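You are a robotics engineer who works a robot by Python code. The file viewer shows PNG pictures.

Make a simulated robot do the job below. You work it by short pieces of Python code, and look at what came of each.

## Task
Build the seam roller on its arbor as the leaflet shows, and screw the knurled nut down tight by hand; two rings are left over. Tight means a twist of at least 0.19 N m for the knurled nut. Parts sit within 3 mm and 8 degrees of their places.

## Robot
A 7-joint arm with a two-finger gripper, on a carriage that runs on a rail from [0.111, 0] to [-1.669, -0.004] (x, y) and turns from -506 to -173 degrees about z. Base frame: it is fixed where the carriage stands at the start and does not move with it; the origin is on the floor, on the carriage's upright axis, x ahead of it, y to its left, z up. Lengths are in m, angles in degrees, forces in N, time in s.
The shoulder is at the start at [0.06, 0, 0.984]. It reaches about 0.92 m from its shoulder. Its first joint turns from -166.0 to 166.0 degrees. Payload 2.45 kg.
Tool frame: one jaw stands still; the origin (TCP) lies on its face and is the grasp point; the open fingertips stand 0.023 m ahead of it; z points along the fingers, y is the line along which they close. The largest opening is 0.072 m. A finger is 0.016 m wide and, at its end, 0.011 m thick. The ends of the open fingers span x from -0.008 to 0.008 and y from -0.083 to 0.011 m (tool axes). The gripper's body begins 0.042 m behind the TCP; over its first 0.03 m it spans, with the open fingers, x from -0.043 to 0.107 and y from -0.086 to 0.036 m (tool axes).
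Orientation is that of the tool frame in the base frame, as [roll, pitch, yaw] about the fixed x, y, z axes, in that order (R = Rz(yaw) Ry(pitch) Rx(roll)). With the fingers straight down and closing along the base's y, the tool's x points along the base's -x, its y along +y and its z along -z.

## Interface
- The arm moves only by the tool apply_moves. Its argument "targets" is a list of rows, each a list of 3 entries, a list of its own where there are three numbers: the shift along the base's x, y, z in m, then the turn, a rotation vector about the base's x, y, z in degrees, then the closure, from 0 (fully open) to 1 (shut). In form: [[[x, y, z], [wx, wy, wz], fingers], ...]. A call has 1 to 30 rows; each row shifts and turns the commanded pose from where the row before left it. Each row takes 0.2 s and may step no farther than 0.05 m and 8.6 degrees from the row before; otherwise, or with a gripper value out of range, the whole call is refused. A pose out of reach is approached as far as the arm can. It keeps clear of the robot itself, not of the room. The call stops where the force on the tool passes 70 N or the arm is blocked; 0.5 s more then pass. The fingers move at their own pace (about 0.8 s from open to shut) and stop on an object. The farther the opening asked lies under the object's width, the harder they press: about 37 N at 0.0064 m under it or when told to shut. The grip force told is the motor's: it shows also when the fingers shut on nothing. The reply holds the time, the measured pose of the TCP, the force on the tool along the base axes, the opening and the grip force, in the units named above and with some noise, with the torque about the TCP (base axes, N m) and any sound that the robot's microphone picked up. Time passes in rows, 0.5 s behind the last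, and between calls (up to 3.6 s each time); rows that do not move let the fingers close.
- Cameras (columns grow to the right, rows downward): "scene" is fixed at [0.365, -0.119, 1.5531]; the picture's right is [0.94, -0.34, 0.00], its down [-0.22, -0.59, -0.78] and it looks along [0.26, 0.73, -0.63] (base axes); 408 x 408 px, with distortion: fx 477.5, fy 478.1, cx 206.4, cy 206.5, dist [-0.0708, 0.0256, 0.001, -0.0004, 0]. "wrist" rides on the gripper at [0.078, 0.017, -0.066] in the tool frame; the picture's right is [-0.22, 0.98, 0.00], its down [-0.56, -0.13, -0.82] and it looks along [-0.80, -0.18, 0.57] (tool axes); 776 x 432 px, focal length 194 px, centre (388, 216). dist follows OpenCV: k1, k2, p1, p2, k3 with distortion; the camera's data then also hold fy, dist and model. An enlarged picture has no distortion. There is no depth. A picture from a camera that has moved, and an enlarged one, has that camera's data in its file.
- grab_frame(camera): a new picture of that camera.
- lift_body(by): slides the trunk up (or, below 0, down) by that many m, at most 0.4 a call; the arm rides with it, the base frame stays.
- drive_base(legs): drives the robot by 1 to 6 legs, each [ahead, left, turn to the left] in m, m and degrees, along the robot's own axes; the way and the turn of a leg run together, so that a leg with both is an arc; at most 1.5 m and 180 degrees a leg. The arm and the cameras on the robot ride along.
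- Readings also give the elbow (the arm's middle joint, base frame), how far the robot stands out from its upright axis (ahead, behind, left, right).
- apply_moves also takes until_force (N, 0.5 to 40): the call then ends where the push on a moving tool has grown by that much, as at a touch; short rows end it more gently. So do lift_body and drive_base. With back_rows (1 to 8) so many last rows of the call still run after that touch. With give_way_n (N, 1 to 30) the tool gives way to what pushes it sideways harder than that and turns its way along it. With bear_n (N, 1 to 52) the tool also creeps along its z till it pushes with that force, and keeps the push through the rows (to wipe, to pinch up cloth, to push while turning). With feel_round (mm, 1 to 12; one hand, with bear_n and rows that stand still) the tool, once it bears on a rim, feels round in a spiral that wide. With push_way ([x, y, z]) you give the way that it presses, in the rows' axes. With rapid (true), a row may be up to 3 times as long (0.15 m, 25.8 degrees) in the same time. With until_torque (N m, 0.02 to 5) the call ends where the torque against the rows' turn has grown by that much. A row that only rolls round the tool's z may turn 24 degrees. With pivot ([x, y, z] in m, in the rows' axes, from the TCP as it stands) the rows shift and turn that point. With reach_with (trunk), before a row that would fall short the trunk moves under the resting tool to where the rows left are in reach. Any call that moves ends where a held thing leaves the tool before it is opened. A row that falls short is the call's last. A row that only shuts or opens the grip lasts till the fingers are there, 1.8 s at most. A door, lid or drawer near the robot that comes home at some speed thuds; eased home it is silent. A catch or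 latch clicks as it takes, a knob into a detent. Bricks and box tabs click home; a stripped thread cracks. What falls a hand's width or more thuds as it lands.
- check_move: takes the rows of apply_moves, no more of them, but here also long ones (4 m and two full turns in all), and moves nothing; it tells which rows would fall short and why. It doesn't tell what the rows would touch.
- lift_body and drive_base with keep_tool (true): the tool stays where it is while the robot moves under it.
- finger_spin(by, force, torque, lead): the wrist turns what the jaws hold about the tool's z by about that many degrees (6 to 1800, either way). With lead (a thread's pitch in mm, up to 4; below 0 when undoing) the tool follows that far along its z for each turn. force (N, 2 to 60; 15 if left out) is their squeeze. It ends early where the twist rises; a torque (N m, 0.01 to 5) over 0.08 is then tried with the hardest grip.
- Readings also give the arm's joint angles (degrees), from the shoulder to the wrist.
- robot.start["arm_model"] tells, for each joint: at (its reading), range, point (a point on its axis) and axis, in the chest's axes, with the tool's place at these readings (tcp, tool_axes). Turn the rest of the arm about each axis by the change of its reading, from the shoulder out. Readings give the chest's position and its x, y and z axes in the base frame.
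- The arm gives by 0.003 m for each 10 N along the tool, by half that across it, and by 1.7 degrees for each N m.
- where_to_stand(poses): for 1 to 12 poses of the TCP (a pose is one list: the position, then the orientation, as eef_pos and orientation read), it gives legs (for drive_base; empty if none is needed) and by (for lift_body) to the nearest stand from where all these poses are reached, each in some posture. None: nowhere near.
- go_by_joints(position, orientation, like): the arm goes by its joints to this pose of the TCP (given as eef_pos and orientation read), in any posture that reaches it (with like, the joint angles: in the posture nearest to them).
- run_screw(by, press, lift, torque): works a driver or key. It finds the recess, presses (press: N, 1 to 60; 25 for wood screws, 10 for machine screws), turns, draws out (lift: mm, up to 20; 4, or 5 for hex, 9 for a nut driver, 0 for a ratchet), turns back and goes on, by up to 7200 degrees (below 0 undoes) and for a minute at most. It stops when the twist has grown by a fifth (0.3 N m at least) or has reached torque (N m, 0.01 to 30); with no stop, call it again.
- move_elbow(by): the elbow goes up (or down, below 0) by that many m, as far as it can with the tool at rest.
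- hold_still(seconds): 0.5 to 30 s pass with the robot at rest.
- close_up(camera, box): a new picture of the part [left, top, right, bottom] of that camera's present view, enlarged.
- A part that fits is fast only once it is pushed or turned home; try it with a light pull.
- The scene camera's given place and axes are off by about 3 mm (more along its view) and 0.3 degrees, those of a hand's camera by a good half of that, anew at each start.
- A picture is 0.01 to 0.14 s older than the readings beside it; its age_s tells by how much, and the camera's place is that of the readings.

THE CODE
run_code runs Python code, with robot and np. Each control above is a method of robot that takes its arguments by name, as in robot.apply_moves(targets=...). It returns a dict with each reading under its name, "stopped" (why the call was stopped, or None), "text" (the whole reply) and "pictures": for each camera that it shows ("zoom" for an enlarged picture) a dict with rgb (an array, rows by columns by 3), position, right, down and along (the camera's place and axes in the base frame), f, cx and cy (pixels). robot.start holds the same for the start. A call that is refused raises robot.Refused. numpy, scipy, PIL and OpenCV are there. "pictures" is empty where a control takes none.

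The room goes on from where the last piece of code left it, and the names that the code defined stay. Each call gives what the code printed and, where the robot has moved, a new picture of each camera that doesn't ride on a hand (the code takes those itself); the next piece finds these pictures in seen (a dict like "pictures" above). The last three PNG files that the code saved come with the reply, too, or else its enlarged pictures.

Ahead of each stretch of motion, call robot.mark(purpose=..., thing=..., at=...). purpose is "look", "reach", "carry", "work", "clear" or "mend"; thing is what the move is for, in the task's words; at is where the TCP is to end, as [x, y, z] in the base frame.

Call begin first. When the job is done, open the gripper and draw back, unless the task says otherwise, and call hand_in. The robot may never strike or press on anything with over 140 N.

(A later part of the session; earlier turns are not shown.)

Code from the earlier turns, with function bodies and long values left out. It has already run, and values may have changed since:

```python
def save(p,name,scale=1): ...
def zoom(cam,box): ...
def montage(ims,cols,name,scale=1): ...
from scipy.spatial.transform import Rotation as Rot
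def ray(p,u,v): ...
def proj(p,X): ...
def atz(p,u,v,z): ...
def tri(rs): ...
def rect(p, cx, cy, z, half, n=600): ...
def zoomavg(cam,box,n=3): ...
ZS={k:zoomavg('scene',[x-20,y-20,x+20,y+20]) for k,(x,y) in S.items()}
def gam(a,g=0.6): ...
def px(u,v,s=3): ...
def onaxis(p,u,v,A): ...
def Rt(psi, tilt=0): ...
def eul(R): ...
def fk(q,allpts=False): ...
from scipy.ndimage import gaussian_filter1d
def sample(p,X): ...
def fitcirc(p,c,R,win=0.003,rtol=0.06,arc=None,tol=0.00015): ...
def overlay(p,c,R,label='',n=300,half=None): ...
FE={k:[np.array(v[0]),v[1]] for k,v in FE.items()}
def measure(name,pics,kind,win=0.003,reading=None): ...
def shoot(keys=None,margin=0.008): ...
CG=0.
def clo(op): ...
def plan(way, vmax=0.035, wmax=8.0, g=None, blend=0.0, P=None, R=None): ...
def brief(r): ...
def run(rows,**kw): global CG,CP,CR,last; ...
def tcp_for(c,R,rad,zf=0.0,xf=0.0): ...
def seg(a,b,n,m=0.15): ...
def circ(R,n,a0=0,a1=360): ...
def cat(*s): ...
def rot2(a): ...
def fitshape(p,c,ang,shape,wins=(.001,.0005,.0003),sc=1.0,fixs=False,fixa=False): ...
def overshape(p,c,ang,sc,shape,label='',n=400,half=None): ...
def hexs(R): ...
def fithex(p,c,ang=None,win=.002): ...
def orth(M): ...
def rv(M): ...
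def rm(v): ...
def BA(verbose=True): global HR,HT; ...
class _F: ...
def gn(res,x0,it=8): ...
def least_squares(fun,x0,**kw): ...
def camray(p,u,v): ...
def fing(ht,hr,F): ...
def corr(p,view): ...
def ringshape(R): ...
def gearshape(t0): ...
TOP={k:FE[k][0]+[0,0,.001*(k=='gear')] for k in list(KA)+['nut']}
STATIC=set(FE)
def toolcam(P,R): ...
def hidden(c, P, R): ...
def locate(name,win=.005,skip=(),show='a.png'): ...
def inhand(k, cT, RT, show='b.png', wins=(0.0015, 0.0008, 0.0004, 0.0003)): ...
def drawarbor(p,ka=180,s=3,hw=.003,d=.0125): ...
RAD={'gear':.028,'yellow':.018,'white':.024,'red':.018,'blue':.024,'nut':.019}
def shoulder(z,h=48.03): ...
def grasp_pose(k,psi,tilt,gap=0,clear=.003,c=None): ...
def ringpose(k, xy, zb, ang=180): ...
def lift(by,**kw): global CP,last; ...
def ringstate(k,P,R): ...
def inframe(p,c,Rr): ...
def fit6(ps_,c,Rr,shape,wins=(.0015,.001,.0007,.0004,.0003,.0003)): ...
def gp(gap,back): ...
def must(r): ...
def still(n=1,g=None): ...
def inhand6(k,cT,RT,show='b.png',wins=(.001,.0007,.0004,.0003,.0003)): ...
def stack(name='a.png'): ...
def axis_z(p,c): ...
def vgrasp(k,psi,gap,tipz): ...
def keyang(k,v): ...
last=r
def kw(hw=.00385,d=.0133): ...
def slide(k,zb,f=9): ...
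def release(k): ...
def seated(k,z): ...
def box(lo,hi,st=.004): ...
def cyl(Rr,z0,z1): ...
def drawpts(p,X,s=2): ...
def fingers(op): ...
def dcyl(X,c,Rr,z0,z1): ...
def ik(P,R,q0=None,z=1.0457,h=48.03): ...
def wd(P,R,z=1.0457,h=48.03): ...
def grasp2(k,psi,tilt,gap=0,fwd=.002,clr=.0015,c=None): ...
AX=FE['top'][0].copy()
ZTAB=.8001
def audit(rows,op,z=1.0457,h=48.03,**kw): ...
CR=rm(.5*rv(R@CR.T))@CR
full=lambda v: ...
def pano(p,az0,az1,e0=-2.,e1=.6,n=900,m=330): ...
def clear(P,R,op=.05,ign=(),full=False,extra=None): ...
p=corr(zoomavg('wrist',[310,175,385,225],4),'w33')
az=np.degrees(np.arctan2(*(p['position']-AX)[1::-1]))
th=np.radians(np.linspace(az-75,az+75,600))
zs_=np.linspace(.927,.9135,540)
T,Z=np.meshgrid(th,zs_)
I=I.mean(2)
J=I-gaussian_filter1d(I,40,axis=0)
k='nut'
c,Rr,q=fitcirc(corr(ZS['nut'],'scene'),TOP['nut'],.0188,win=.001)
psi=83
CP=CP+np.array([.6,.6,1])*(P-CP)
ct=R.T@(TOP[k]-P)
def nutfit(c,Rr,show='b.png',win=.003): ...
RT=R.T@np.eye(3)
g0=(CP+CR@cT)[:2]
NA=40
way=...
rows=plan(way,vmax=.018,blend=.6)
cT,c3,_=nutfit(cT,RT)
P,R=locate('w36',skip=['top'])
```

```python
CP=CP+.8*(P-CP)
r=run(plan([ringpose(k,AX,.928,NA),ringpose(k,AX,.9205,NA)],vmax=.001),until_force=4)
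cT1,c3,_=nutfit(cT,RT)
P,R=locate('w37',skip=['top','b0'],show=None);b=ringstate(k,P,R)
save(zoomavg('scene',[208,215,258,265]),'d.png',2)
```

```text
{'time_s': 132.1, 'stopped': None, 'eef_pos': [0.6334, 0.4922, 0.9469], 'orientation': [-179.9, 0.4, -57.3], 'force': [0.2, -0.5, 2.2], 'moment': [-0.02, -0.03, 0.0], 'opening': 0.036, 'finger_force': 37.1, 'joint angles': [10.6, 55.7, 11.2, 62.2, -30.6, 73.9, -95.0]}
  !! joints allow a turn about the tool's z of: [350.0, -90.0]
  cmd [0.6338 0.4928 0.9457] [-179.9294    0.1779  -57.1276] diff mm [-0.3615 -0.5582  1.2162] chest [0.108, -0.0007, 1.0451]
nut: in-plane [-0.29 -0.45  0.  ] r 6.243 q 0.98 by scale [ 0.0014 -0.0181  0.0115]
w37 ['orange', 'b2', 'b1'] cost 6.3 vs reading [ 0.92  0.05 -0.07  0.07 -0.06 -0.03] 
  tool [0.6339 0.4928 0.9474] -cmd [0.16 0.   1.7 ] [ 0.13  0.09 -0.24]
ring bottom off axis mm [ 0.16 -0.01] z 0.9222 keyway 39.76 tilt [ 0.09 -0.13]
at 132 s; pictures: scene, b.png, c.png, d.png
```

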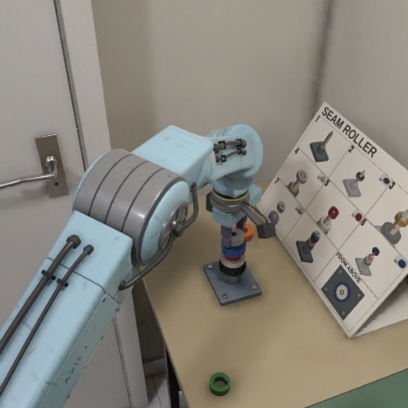

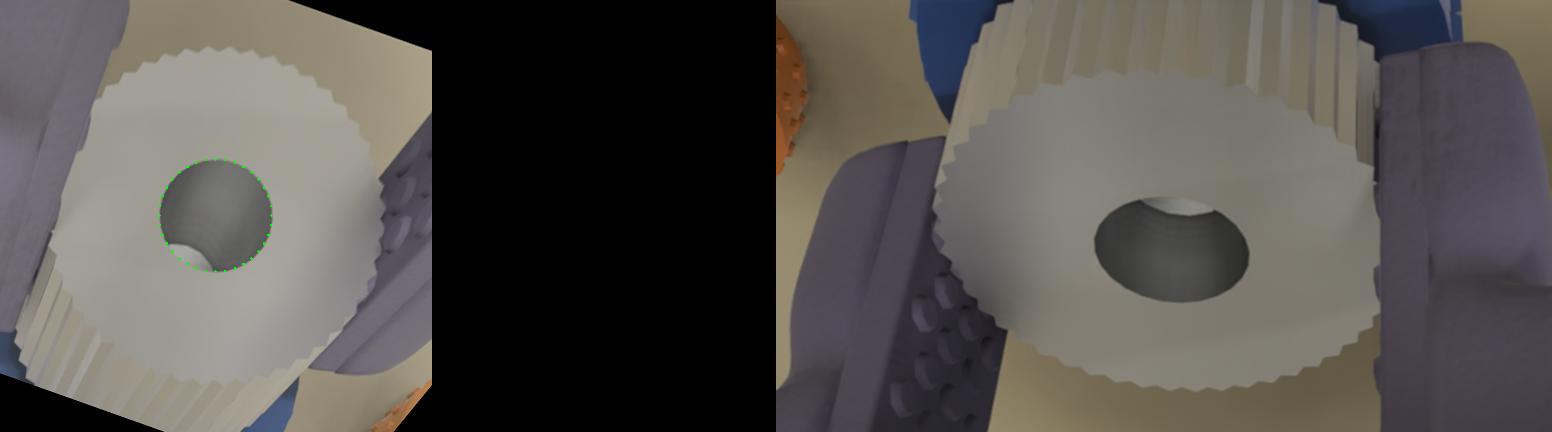

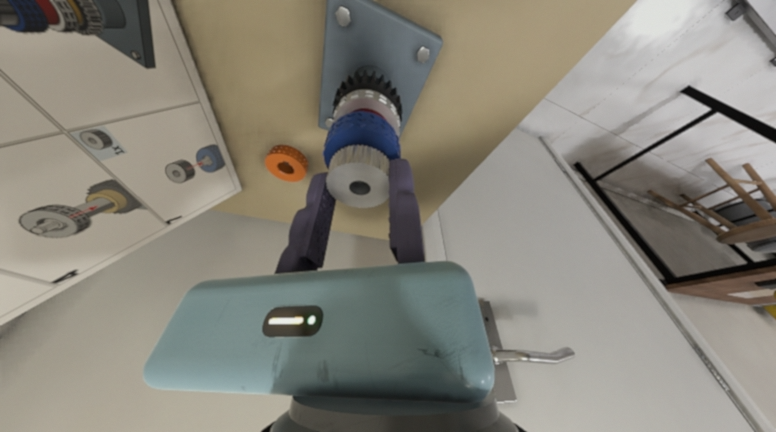

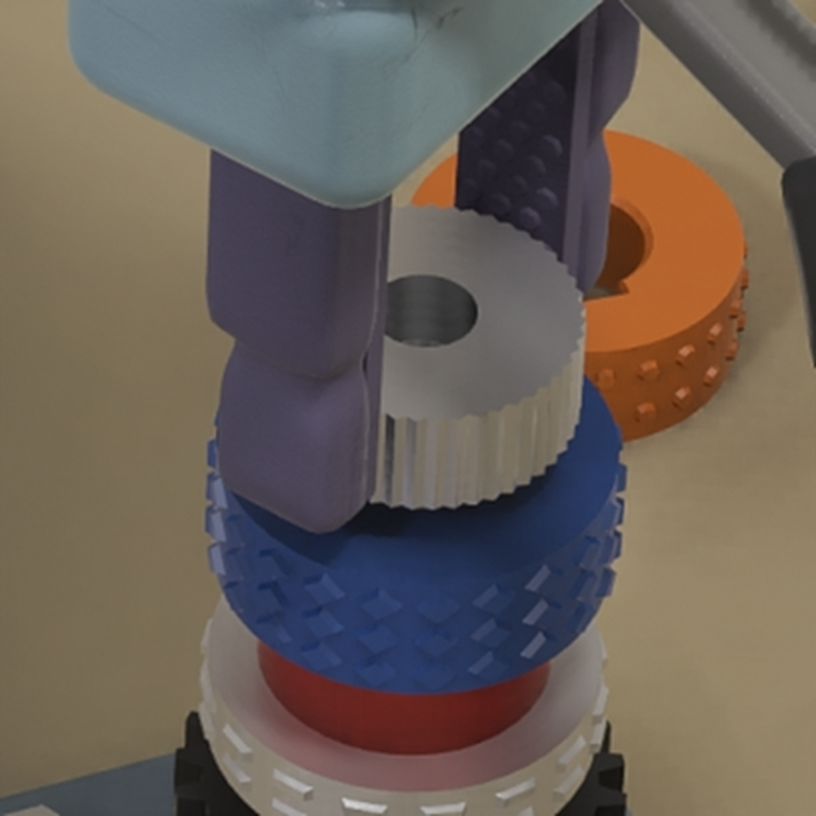

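```python
cT=np.array([.0014,-.0181,.0112])
def turn(deg,lead=.00175,step=7.5):
    n=int(np.ceil(abs(deg)/step));rows=[];P_=CP.copy();c=CP+CR@cT
    for i in range(n):
        Q=c+rm([0,0,-deg/n])@(P_-c);Q[2]=P_[2]-lead*deg/n/360
        rows.append([[float(x) for x in Q-P_],[0,0,-deg/n],CG]);P_=Q
    return rows
rows=turn(170);assert audit(rows,.037,full=True)
robot.mark(purpose='work',thing='knurled nut',at=list(CP+np.sum([r_[0] for r_ in rows],0)))
r=run(rows,until_force=12)
cT1,c3,_=nutfit(cT,RT)
P,R=locate('w38',skip=['top','b2'],show=None);b=ringstate(k,P,R)
save(zoomavg('scene',[208,215,258,265]),'d.png',2)
```

```text
23 8a/667 8a/668 8a/669 8a/671 7a/672 7a/674 7a/676 7a/678 7a/681 7a/683 7a/685 7a/688 7a/690 7a/692 7a/694 7a/696 7a/698 7a/699 7a/700 7a/701 7a/702 7a/702 7a/702
every row is in reach
{'time_s': 137.1, 'stopped': None, 'eef_pos': [0.6628, 0.5126, 0.9459], 'orientation': [180.0, 0.1, 132.8], 'force': [-3.8, 0.1, -0.1], 'moment': [-0.01, -0.04, -0.05], 'opening': 0.036, 'finger_force': 36.7, 'joint angles': [-3.3, 64.6, -26.3, 46.2, -1.0, 87.1, 53.6]}
  !! joints allow a turn about the tool's z of: [140.0, -250.0]
  cmd [0.6639 0.5128 0.9449] [-179.9294    0.1779  132.8724] diff mm [-1.1199 -0.1665  1.0426] chest [0.1078, -0.0006, 1.0451]
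nut: in-plane [-0.19 -0.26  0.  ] r 6.240 q 0.97 by scale [ 0.0014 -0.0181  0.0115]
w38 ['green', 'b0', 'b1'] cost 43.5 vs reading [ 0.07 -0.16 -0.   -0.02  0.01  0.72] 
  tool [0.6637 0.5131 0.9466] -cmd [-0.17  0.34  1.74] [ 0.04 -0.01  0.59]
ring bottom off axis mm [-0.01 -0.03] z 0.9214 keyway 230.59 tilt [-0.01 -0.04]
at 137 s; pictures: scene, b.png, c.png, d.png
```

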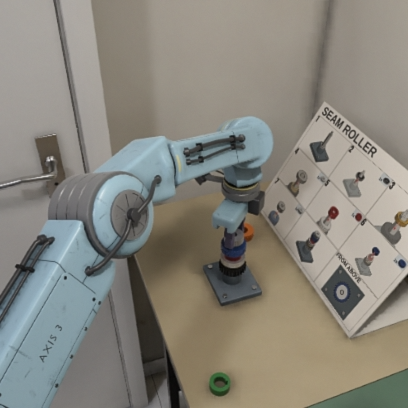

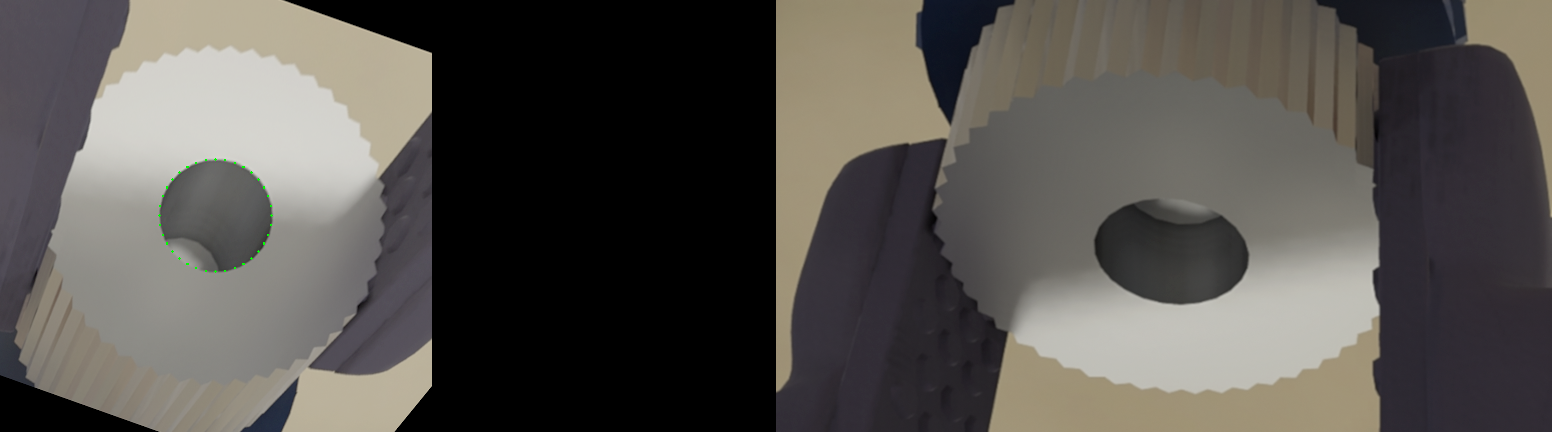

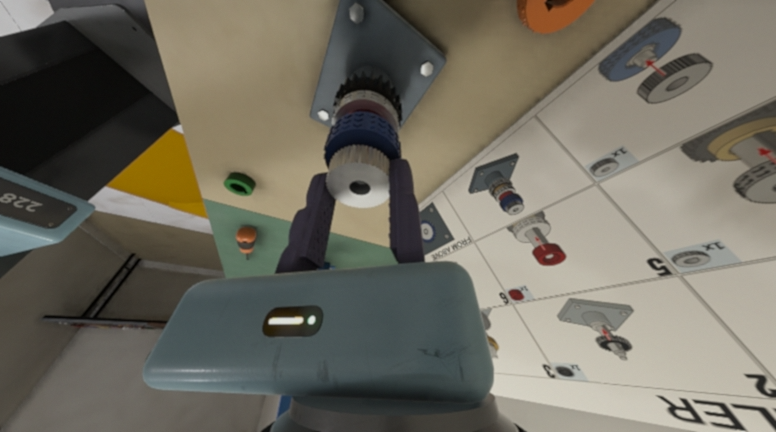

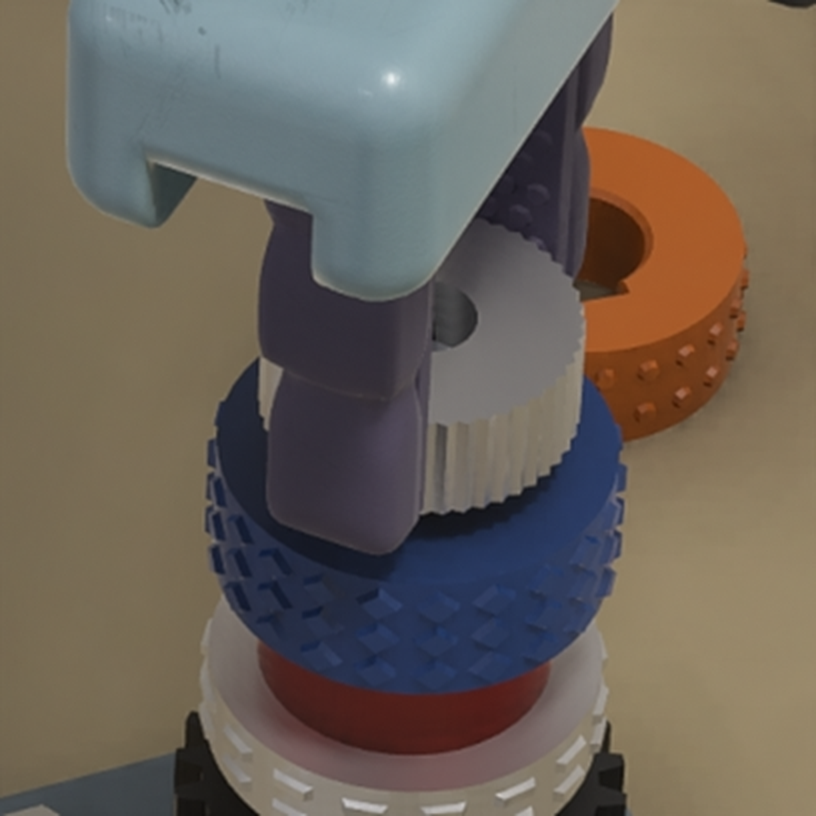

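```python
sh=CR[:,0]*.0014+[-.0003,0,.001]
must(run(still(1,clo(.042))+[[list(sh),[0,0,0],clo(.042)]]+still(1,clo(.042))+still(1,1.0)))
nutfit(np.array([0,-.0181,.0112]),RT,show=None)
def sync(r):
    global CP,CR,CG,last
    last=r;CP=np.array(r['eef_pos']);CR=Rot.from_euler('xyz',r['orientation'],degrees=True).as_matrix();CG=clo(r['opening']);brief(r)
def nutz(name='d.png'):
    z=zoomavg('scene',[208,215,258,265]);save(z,name,2);p=corr(z,'scene')
    c,Rr,q=fitcirc(p,np.r_[AX[:2],.932],FE['nut'][1],win=.006,rtol=.03);print('nut top (scene)',axis_z(p,c),Rr,q)
r=robot.finger_spin(by=360,lead=1.75);sync(r);nutz()
P,R=locate('w39',skip=['top','b2'],show=None);print('axis in tool',R.T@(np.r_[AX[:2],.9337]-P))
a,b,_=nutfit(R.T@(np.r_[AX[:2],.9337]-P),R.T);print(P+R@b,axis_z(dict(position=P+R@HT),P+R@a))
```

```text
{'time_s': 138.8, 'stopped': None, 'eef_pos': [0.6651, 0.5132, 0.9494], 'orientation': [-179.8, 0.6, 132.7], 'force': [0.0, -0.3, 1.5], 'moment': [-0.05, -0.03, -0.01], 'opening': 0.036, 'finger_force': 37.1, 'joint angles': [-3.4, 64.7, -26.4, 45.9, -1.5, 87.7, 53.7]}
  !! mean force: [2.05, 0.01, 0.18]
  !! joints allow a turn about the tool's z of: [140.0, -250.0]
  cmd [0.6627 0.5138 0.9459] [-179.9294    0.1779  132.8724] diff mm [ 2.4326 -0.5925  3.5469] chest [0.1082, -0.0006, 1.0451]
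nut: in-plane [-0.85 -2.23  0.  ] r 6.138 q 0.98 by scale [ 0.0007 -0.0182  0.0128]
{'time_s': 168.6, 'stopped': 'the force on the tool changed by as much as was asked; the commanded pose is now the measured one', 'eef_pos': [0.66, 0.4852, 0.9572], 'orientation': [179.5, 0.0, 60.8], 'force': [-0.7, 0.9, 2.5], 'moment': [0.02, -0.02, 0.03], 'opening': 0.072, 'finger_force': 0.1, 'joint angles': [-8.5, 62.1, -39.5, 56.1, 11.1, 85.5, 117.4]}
  !! stopped: the force on the tool changed by as much as was asked; the commanded pose is now the measured one
  !! fingers rolled: 174.0
  !! strokes: 4
  cmd [0.66   0.4852 0.9572] [179.5   0.   60.8] diff mm [0. 0. 0.] chest [0.1081, -0.0006, 1.045]
nut top (scene) (np.float64(0.934407879251792), np.float64(0.0016224168606100923), np.float64(0.996114452649217)) 0.006301478663376354 1.0
w39 ['b0'] cost 0.9 vs reading [-0.83  0.46  0.36  0.01  0.02  0.01] 
  tool [0.6587 0.4858 0.9576] -cmd [-1.28  0.56  0.42] [ 0.12 -0.01 -0.04]
axis in tool [ 0.0094 -0.0159  0.0238]
nut: in-plane [-0.42 -0.36  0.  ] r 6.347 q 1.00 by scale [ 0.0098 -0.0156  0.0227]
[0.65   0.5019 0.9349] (np.float64(0.9343548255864256), np.float64(0.03884428472665933), np.float64(0.9927327901293427))
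at 169 s; pictures: scene, d.png, c.png, b.png
```

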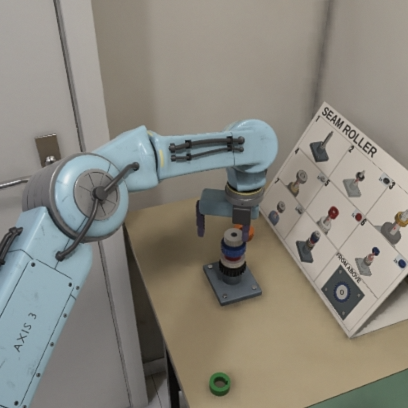

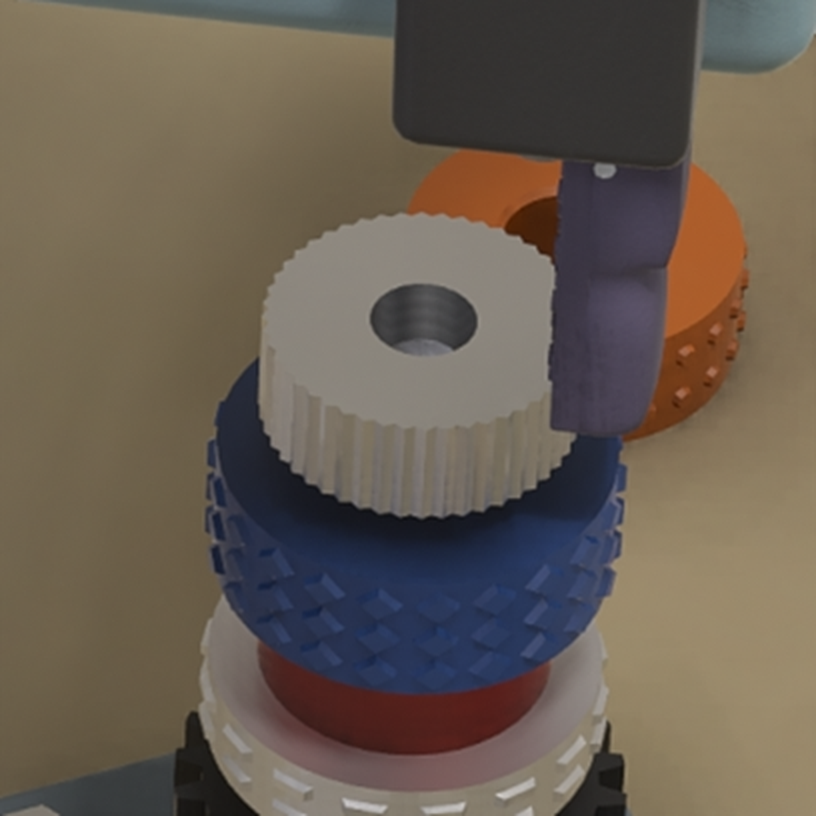

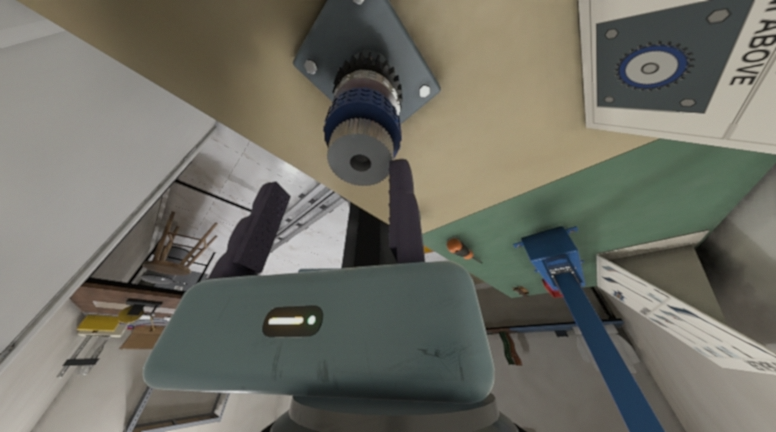

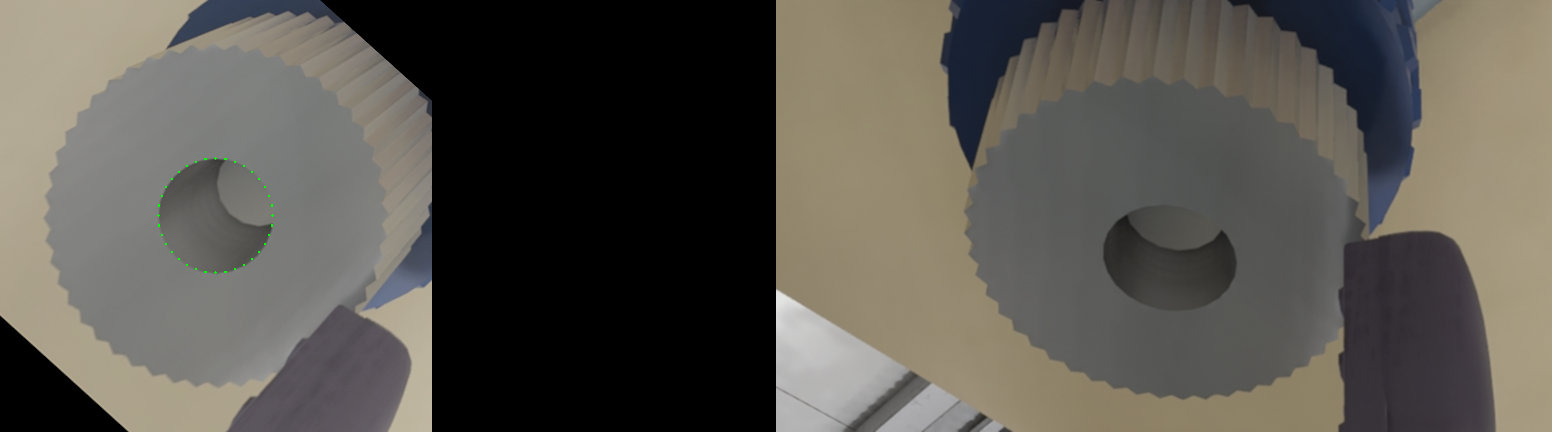

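```python
def orbit(psi,rad,z): R_=Rt(psi);return tcp_for([AX[0],AX[1],z],R_,rad),R_
def torows(poses,g):
    P_,R_=CP,CR;rows=[]
    for i,(Q,Rq) in enumerate(poses):
        rows.append([[float(x) for x in Q-P_],[float(x) for x in rv(Rq@R_.T)],g[i] if hasattr(g,'__len__') else g]);P_,R_=Q,Rq
    return rows
def prof(total,step):
    n=1
    while True:
        v=np.minimum(1,np.minimum(np.arange(n)+.7,n-np.arange(n)-.3)/2.2)
        if v.sum()*step>=abs(total): return np.cumsum(v)/v.sum()
        n+=1
def nutsee(ztop,show='b.png'):
    # the stud's axis in the tool frame, from the nut's hole
    R_=Rot.from_euler('xyz',last['orientation'],degrees=True).as_matrix()
    a,b,_=nutfit(R_.T@(np.r_[AX[:2],ztop]-CP),R_.T,show=show,win=.005);return b
ZN=.9344
CP=P.copy()
robot.mark(purpose='mend',thing='knurled nut',at=list(orbit(150,.019,ZN+.0115)[0]))
poses=[(CP+CR[:,1]*.002+[0,0,.002],CR),orbit(-117,.0245,CP[2]+.002)]
for s in prof(267,18): poses.append(orbit(-117+267*s,.0245-.0015*s,CP[2]+.002+(ZN+.0115-CP[2]-.002)*min(1,s*1.3)))
rows=torows(poses,[0,0]+[clo(.048)]*(len(poses)-2));assert audit(rows,.048,full=True)
must(run(rows+still(1,clo(.048)),rapid=True))
P,R=locate('w40',skip=['top'],show=None);print('axis in tool',R.T@(np.r_[AX[:2],ZN]-P));nutsee(ZN);nutz()
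```

```text
19 15a/682 20a/695 20a/697 19a/702 19a/706 18a/709 17a/709 16a/708 14a/704 13a/699 12a/692 11a/685 10a/678 9a/671 8a/666 8a/663 8a/661 8a/662 8a/663
every row is in reach
{'time_s': 172.8, 'stopped': None, 'eef_pos': [0.6383, 0.4815, 0.9451], 'orientation': [-179.9, 0.2, -29.5], 'force': [1.1, 0.1, -0.4], 'moment': [0.02, 0.02, 0.01], 'opening': 0.048, 'finger_force': 0.0, 'joint angles': [15.3, 56.0, 19.1, 63.7, -38.2, 73.9, -119.2]}
  !! joints allow a turn about the tool's z of: [360.0, -60.0]
  cmd [0.6382 0.4818 0.9459] [180.   0. -30.] diff mm [ 0.1208 -0.2691 -0.8   ] chest [0.1081, -0.0005, 1.0451]
w40 ['orange', 'b2', 'b1'] cost 5.8 vs reading [-0.08  0.74  0.22  0.08 -0.03 -0.06] 
  tool [0.6381 0.4821 0.9452] -cmd [-0.12  0.35 -0.71] [ 0.23 -0.05  0.35]
axis in tool [ 0.0004 -0.0227  0.0109]
nut: in-plane [-0.28  0.    0.  ] r 6.342 q 1.00 by scale [ 0.0009 -0.0224  0.0106]
nut top (scene) (np.float64(0.9346486071192309), np.float64(6.585312395937933), np.float64(0.9957259948281321)) 0.006062238241499832 0.3111111111111111
at 173 s; pictures: scene, c.png, b.png, d.png
```

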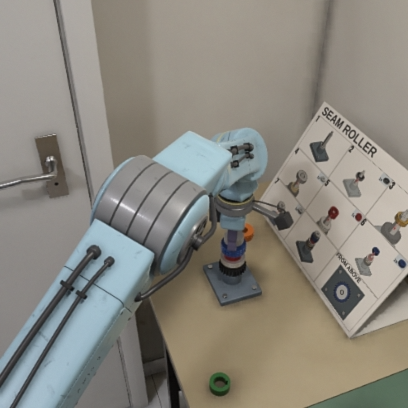

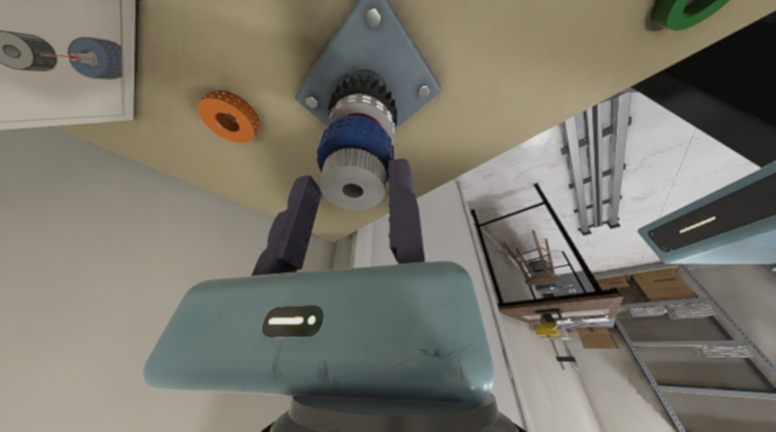

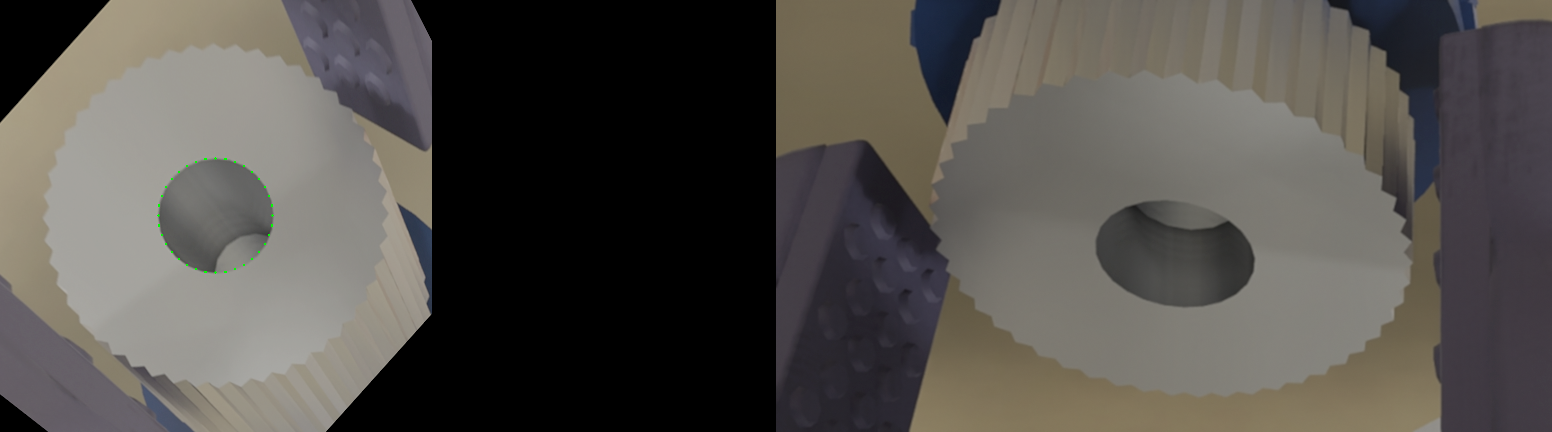

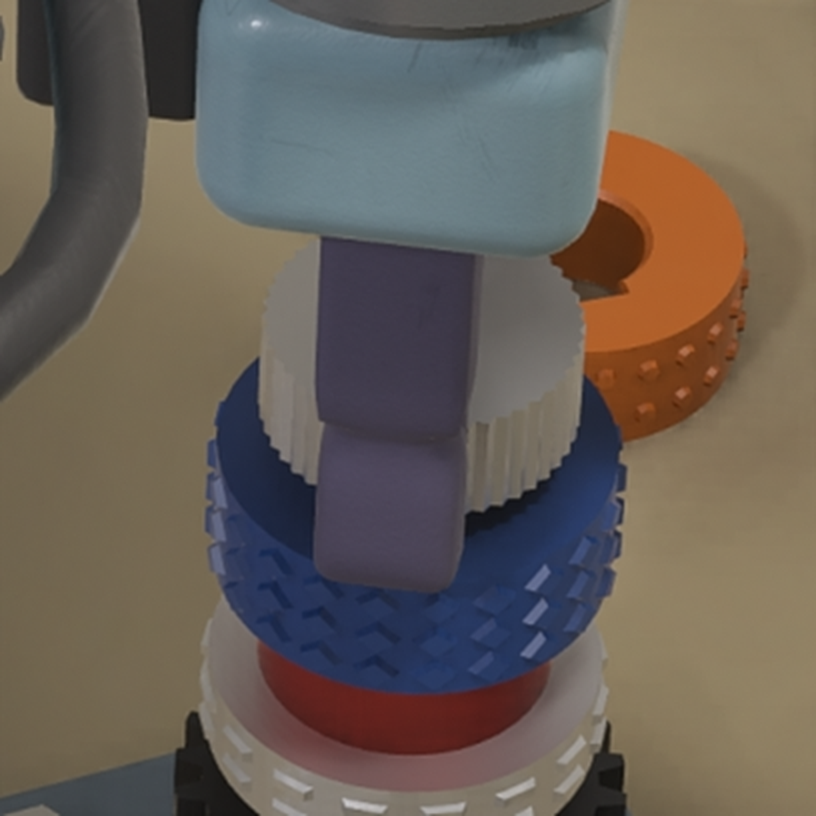

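```python
GO,GG=clo(.048),clo(.0325)
def stroke(deg=270,step=12):
    global ZN
    z=ZN+.0115;dz=.00175*deg/360
    robot.mark(purpose='work',thing='knurled nut',at=list(orbit(150-deg,.0184,z-dz)[0]))
    rows=torows([orbit(150,.0184,z)],clo(.041))+still(1,GG)
    must(run(rows))
    r=run(torows([orbit(150-deg*s,.0184,z-dz*s) for s in prof(deg,step)],GG),rapid=True,until_torque=.25)
    must(r);ZN-=dz
stroke()
nutz();nutsee(ZN);print(ZN)
```

```text
{'time_s': 173.6, 'stopped': None, 'eef_pos': [0.6412, 0.4854, 0.9459], 'orientation': [-179.9, 0.3, -29.6], 'force': [0.1, 0.4, 0.2], 'moment': [0.03, 0.01, -0.03], 'opening': 0.0371, 'finger_force': 29.0, 'joint angles': [15.0, 56.6, 19.0, 62.3, -38.4, 74.9, -119.7]}
  !! joints allow a turn about the tool's z of: [360.0, -60.0]
  cmd [0.6405 0.4858 0.9459] [180.   0. -30.] diff mm [ 0.7208 -0.3529  0.    ] chest [0.1081, -0.0005, 1.0451]
{'time_s': 178.9, 'stopped': None, 'eef_pos': [0.667, 0.4922, 0.9434], 'orientation': [-179.7, 0.0, 60.0], 'force': [1.0, 1.0, 2.6], 'moment': [-0.04, 0.0, 0.01], 'opening': 0.0371, 'finger_force': 28.8, 'joint angles': [-7.4, 64.9, -39.7, 52.3, 11.8, 87.1, 118.0]}
  !! joints allow a turn about the tool's z of: [100.0, -320.0]
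  cmd [0.6656 0.4925 0.9446] [180.   0.  60.] diff mm [ 1.3859 -0.2877 -1.1875] chest [0.108, -0.0006, 1.0451]
nut top (scene) (np.float64(0.9331032546291268), np.float64(0.005166306612576476), np.float64(0.9982196997219639)) 0.006274718464256773 1.0
nut: in-plane [-0.66  0.06  0.  ] r 6.354 q 1.00 by scale [ 0.0008 -0.0185  0.0105]
0.9330875
at 179 s; pictures: scene, d.png, b.png
```

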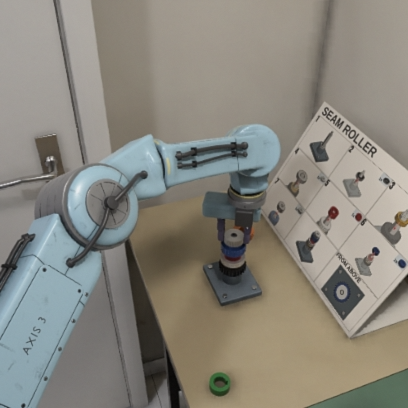

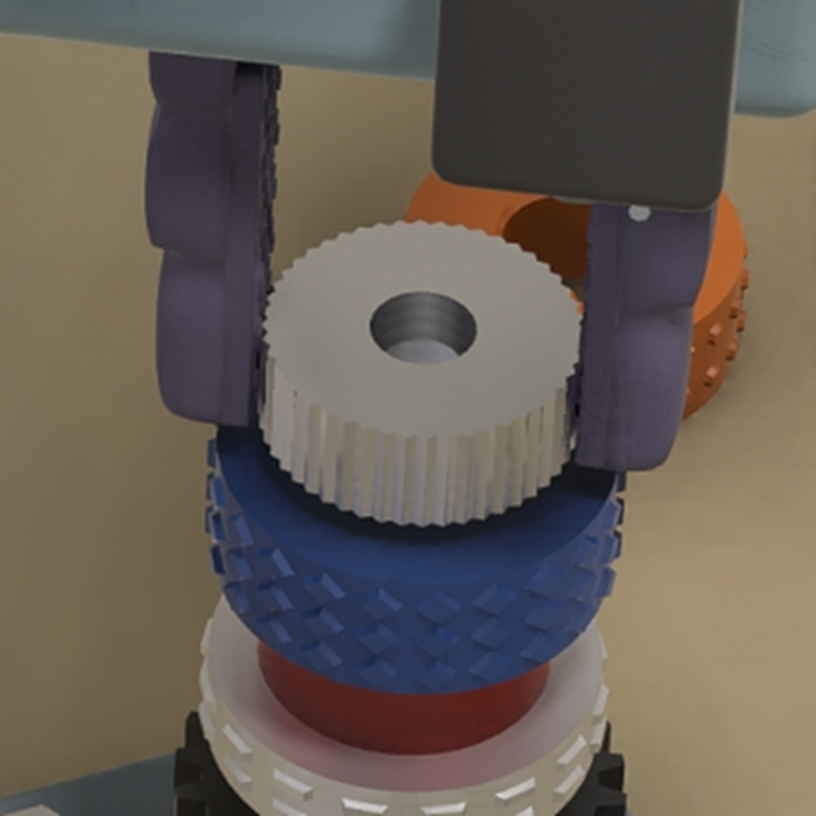

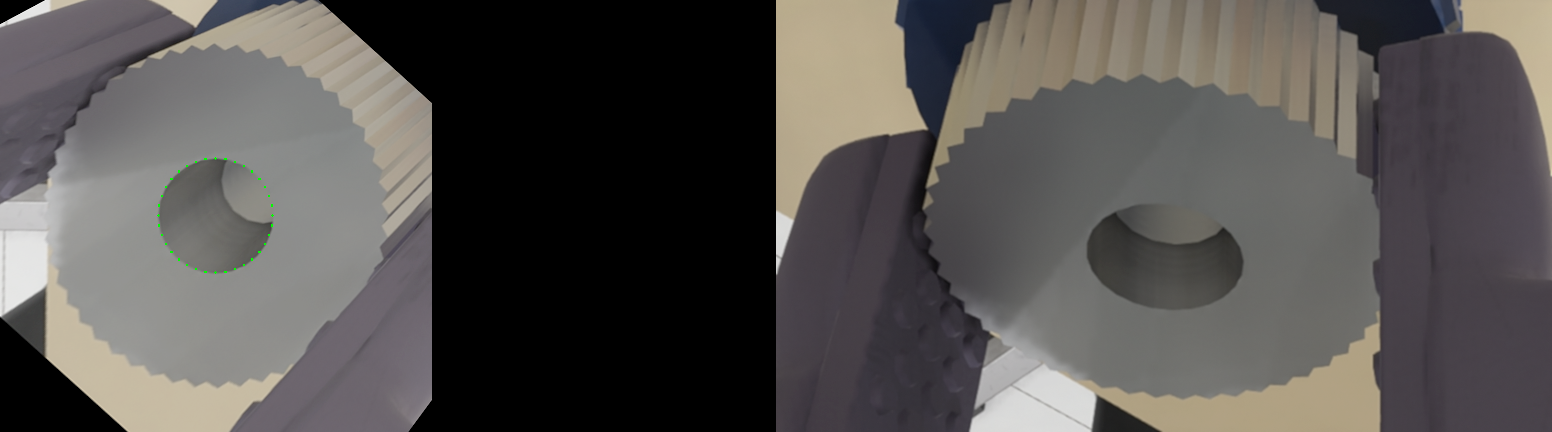

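```python
GH=.0122
def windback(frm=-120,to=150):
    z=ZN+GH
    robot.mark(purpose='work',thing='knurled nut',at=list(orbit(to,.023,z)[0]))
    rows=still(1,GO)+torows([orbit(frm,.0235,z)]+[orbit(frm+(to-frm)*s,.0235-.0005*s,z) for s in prof(to-frm,18)],GO)
    must(run(rows,rapid=True))
def stroke(deg=270,step=12):
    global ZN
    z=ZN+GH;dz=.00175*deg/360
    robot.mark(purpose='work',thing='knurled nut',at=list(orbit(150-deg,.0184,z-dz)[0]))
    must(run(torows([orbit(150,.0184,z)],clo(.041))+still(1,GG)))
    assert .035<last['opening']<.039
    must(run(torows([orbit(150-deg*s,.0184,z-dz*s) for s in prof(deg,step)],GG),rapid=True,until_torque=.25));ZN-=dz
for i in range(3):
    windback();stroke();nutz();print('expect',ZN)
```

```text
{'time_s': 183.4, 'stopped': None, 'eef_pos': [0.6383, 0.4826, 0.9439], 'orientation': [-179.9, 0.1, -29.8], 'force': [0.0, -0.2, 0.3], 'moment': [0.02, -0.01, 0.0], 'opening': 0.0477, 'finger_force': 0.1, 'joint angles': [15.3, 56.0, 19.0, 63.9, -38.1, 73.8, -119.1]}
  !! joints allow a turn about the tool's z of: [360.0, -60.0]
  cmd [0.6382 0.4818 0.9453] [180.   0. -30.] diff mm [ 0.1208  0.8309 -1.3875] chest [0.1081, -0.0005, 1.0451]
{'time_s': 184.2, 'stopped': None, 'eef_pos': [0.6413, 0.4853, 0.9448], 'orientation': [-179.9, 0.1, -29.8], 'force': [-0.5, 0.8, -0.7], 'moment': [0.03, -0.03, 0.0], 'opening': 0.0372, 'finger_force': 29.1, 'joint angles': [14.9, 56.8, 18.9, 62.2, -38.3, 75.0, -119.7]}
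  !! joints allow a turn about the tool's z of: [360.0, -60.0]
  cmd [0.6405 0.4858 0.9453] [180.   0. -30.] diff mm [ 0.8208 -0.4529 -0.4875] chest [0.1081, -0.0005, 1.0451]
{'time_s': 189.6, 'stopped': None, 'eef_pos': [0.6659, 0.4925, 0.9436], 'orientation': [-179.9, 0.2, 59.8], 'force': [0.1, 0.2, 4.0], 'moment': [-0.04, -0.02, 0.04], 'opening': 0.0372, 'finger_force': 28.5, 'joint angles': [-7.5, 65.1, -40.0, 52.2, 12.0, 87.2, 118.2]}
  !! joints allow a turn about the tool's z of: [100.0, -320.0]
  cmd [0.6656 0.4925 0.944 ] [180.   0.  60.] diff mm [ 0.2859  0.0123 -0.375 ] chest [0.108, -0.0006, 1.045]
nut top (scene) (np.float64(0.9317865858043463), np.float64(0.002474719269228928), np.float64(1.0003443822865805)) 0.006269271003566814 0.9722222222222222
expect 0.9317749999999999
{'time_s': 194.4, 'stopped': None, 'eef_pos': [0.6382, 0.4824, 0.9418], 'orientation': [-179.9, 0.4, -29.6], 'force': [0.1, 0.5, -0.6], 'moment': [0.02, -0.03, -0.01], 'opening': 0.048, 'finger_force': 0.0, 'joint angles': [15.4, 56.1, 19.1, 64.2, -37.9, 73.3, -118.9]}
  !! joints allow a turn about the tool's z of: [360.0, -60.0]
  cmd [0.6382 0.4818 0.944 ] [180.   0. -30.] diff mm [ 0.0208  0.6309 -2.175 ] chest [0.1082, -0.0003, 1.0451]
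{'time_s': 195.1, 'stopped': None, 'eef_pos': [0.6404, 0.4862, 0.9425], 'orientation': [-179.6, 0.3, -30.0], 'force': [2.1, 4.1, -0.1], 'moment': [-0.07, -0.01, -0.04], 'opening': 0.0374, 'finger_force': 28.8, 'joint angles': [15.0, 56.6, 19.0, 62.9, -38.0, 73.9, -118.9]}
  !! joints allow a turn about the tool's z of: [360.0, -60.0]
  cmd [0.6405 0.4858 0.944 ] [180.   0. -30.] diff mm [-0.0792  0.4471 -1.475 ] chest [0.1083, -0.0003, 1.0451]
{'time_s': 201.3, 'stopped': None, 'eef_pos': [0.6661, 0.492, 0.9402], 'orientation': [-179.6, 0.4, 59.7], 'force': [4.2, 0.5, 1.4], 'moment': [-0.02, 0.01, -0.02], 'opening': 0.0374, 'finger_force': 27.7, 'joint angles': [-7.5, 65.2, -40.0, 52.3, 12.1, 87.3, 118.1]}
  !! joints allow a turn about the tool's z of: [100.0, -320.0]
  cmd [0.6656 0.4925 0.9427] [180.   0.  60.] diff mm [ 0.4859 -0.4877 -2.4625] chest [0.1083, -0.0006, 1.0451]
nut top (scene) (np.float64(0.9304730693625163), np.float64(0.0011295531003706963), np.float64(1.002463977912883)) 0.006252590542339723 0.9722222222222222
expect 0.9304624999999999
{'time_s': 206.1, 'stopped': None, 'eef_pos': [0.6371, 0.4822, 0.9401], 'orientation': [-179.9, 0.2, -30.0], 'force': [-0.3, -0.5, -0.1], 'moment': [0.01, 0.0, -0.02], 'opening': 0.0481, 'finger_force': 0.2, 'joint angles': [15.2, 56.2, 18.9, 64.2, -38.0, 73.2, -118.3]}
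  !! joints allow a turn about the tool's z of: [360.0, -60.0]
  cmd [0.6382 0.4818 0.9427] [180.   0. -30.] diff mm [-1.0792  0.4309 -2.5625] chest [0.1082, -0.0005, 1.0451]
{'time_s': 206.8, 'stopped': None, 'eef_pos': [0.641, 0.4856, 0.9409], 'orientation': [-179.8, 0.2, -30.0], 'force': [0.6, 1.5, 2.6], 'moment': [-0.05, 0.01, -0.02], 'opening': 0.0371, 'finger_force': 28.9, 'joint angles': [14.9, 56.9, 18.8, 62.6, -38.2, 74.1, -118.9]}
  !! joints allow a turn about the tool's z of: [360.0, -60.0]
  cmd [0.6405 0.4858 0.9427] [180.   0. -30.] diff mm [ 0.5208 -0.1529 -1.7625] chest [0.108, -0.0006, 1.0451]
{'time_s': 213.0, 'stopped': None, 'eef_pos': [0.6665, 0.4929, 0.9395], 'orientation': [-179.9, 0.2, 59.7], 'force': [2.3, -0.4, 3.6], 'moment': [-0.02, 0.1, 0.03], 'opening': 0.0371, 'finger_force': 28.3, 'joint angles': [-7.7, 65.3, -40.1, 52.6, 12.5, 86.7, 118.3]}
  !! joints allow a turn about the tool's z of: [100.0, -320.0]
  cmd [0.6656 0.4925 0.9413] [180.   0.  60.] diff mm [ 0.8859  0.4123 -1.85  ] chest [0.1081, -0.0007, 1.0451]
nut top (scene) (np.float64(0.9291366255202477), np.float64(0.003818729774888582), np.float64(1.0046205710339593)) 0.006219094525527242 0.9055555555555556
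expect 0.9291499999999998
at 213 s; pictures: scene, d.png
```

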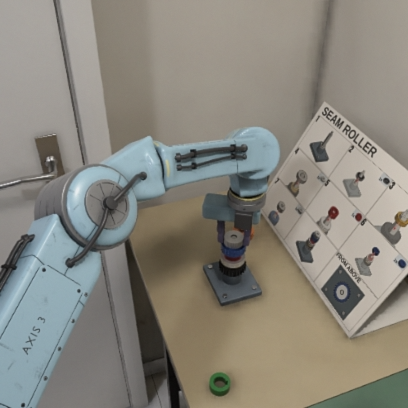

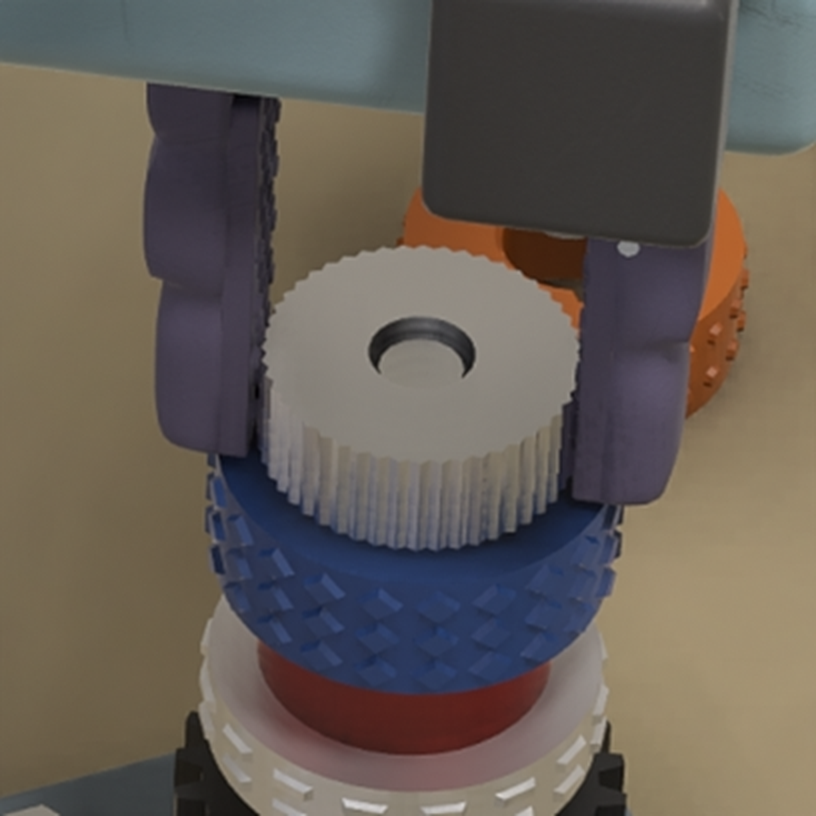

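```python
b=nutsee(ZN,show=None);CP[2]=ZN+b[2]-.0005
windback()
P,R=locate('w41',skip=['top'],show=None);print('axis in tool',R.T@(np.r_[AX[:2],ZN]-P));CP=CP+.8*(P-CP)
z0=ZN+GH
robot.mark(purpose='work',thing='knurled nut',at=list(orbit(-40,.0182,z0-.001)[0]))
must(run(torows([orbit(150,.0182,z0)],clo(.041))+still(1,1.0)))
def axtorque(r):
    R_=Rot.from_euler('xyz',r['orientation'],degrees=True).as_matrix();return r['moment'][2]+np.cross(R_[:,1]*.0182,r['force'])[2]
def opose(a): return orbit(150-a,.0182,z0-.00175*a/360)
angs=list(np.cumsum([3,7]+[8.4]*12+[6,5]))
angs+=list(angs[-1]+np.cumsum([4]*14))
r=run(torows([opose(a) for a in angs],1.0),until_torque=.22);print(angs[-1],'axis torque',axtorque(r));nutz();nutsee(.9283)
```

```text
nut: in-plane [-1.9  -0.73  0.  ] r 6.473 q 1.00 by scale [ 0.0009 -0.0185  0.0097]
{'time_s': 217.9, 'stopped': None, 'eef_pos': [0.6368, 0.4821, 0.9411], 'orientation': [-179.9, 0.0, -30.2], 'force': [0.0, -0.5, 0.4], 'moment': [-0.02, -0.02, 0.04], 'opening': 0.0478, 'finger_force': 0.0, 'joint angles': [15.1, 56.1, 18.8, 64.2, -37.8, 73.1, -118.3]}
  !! joints allow a turn about the tool's z of: [360.0, -60.0]
  cmd [0.6382 0.4818 0.9413] [180.   0. -30.] diff mm [-1.3792  0.3309 -0.25  ] chest [0.1081, -0.0006, 1.0451]
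w41 ['orange', 'b2', 'b1'] cost 4.2 vs reading [-0.14  0.03  0.32  0.07 -0.03  0.07] 
  tool [0.6368 0.4817 0.9405] -cmd [-1.33 -0.02 -0.86] [ 0.18 -0.09 -0.21]
axis in tool [ 0.0011 -0.0236  0.0114]
{'time_s': 218.6, 'stopped': None, 'eef_pos': [0.6413, 0.4853, 0.9411], 'orientation': [-179.9, 0.0, -30.2], 'force': [1.0, 0.4, 0.3], 'moment': [-0.02, 0.02, -0.02], 'opening': 0.0376, 'finger_force': 36.5, 'joint angles': [14.8, 56.8, 18.6, 62.4, -38.0, 74.4, -119.0]}
  !! joints allow a turn about the tool's z of: [360.0, -60.0]
  cmd [0.6406 0.4859 0.9413] [180.   0. -30.] diff mm [ 0.7208 -0.6261 -0.25  ] chest [0.1081, -0.0005, 1.0451]
{'time_s': 221.0, 'stopped': 'stopped in row 9: the torque grew by the amount asked; the commanded pose is now the measured one', 'eef_pos': [0.6312, 0.5017, 0.9405], 'orientation': [-180.0, 0.1, -91.5], 'force': [-0.8, 1.3, -0.2], 'moment': [-0.01, 0.0, -0.31], 'opening': 0.0376, 'finger_force': 37.1, 'joint angles': [7.3, 56.5, 5.9, 61.0, -26.1, 73.7, -62.5]}
  !! joints allow a turn about the tool's z of: [320.0, -120.0]
  !! stopped in row 9: the torque grew by the amount asked; the commanded pose is now the measured one
  cmd [0.6582 0.5178 0.9405] [180.    0.  152.2] diff mm [-26.9675 -16.0871   0.0143] chest [0.1081, -0.0005, 1.0451]
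177.8 axis torque -0.3332707559415591
nut top (scene) (np.float64(0.9363652424223627), np.float64(4.310989514934533), np.float64(0.9929558942305291)) 0.006356488841014856 0.35555555555555557
nut: in-plane [1.87 5.72 0.  ] r 6.205 q 0.43 by scale [0.0099 0.0062 0.0129]
at 221 s; pictures: scene, c.png, d.png, b.png
```

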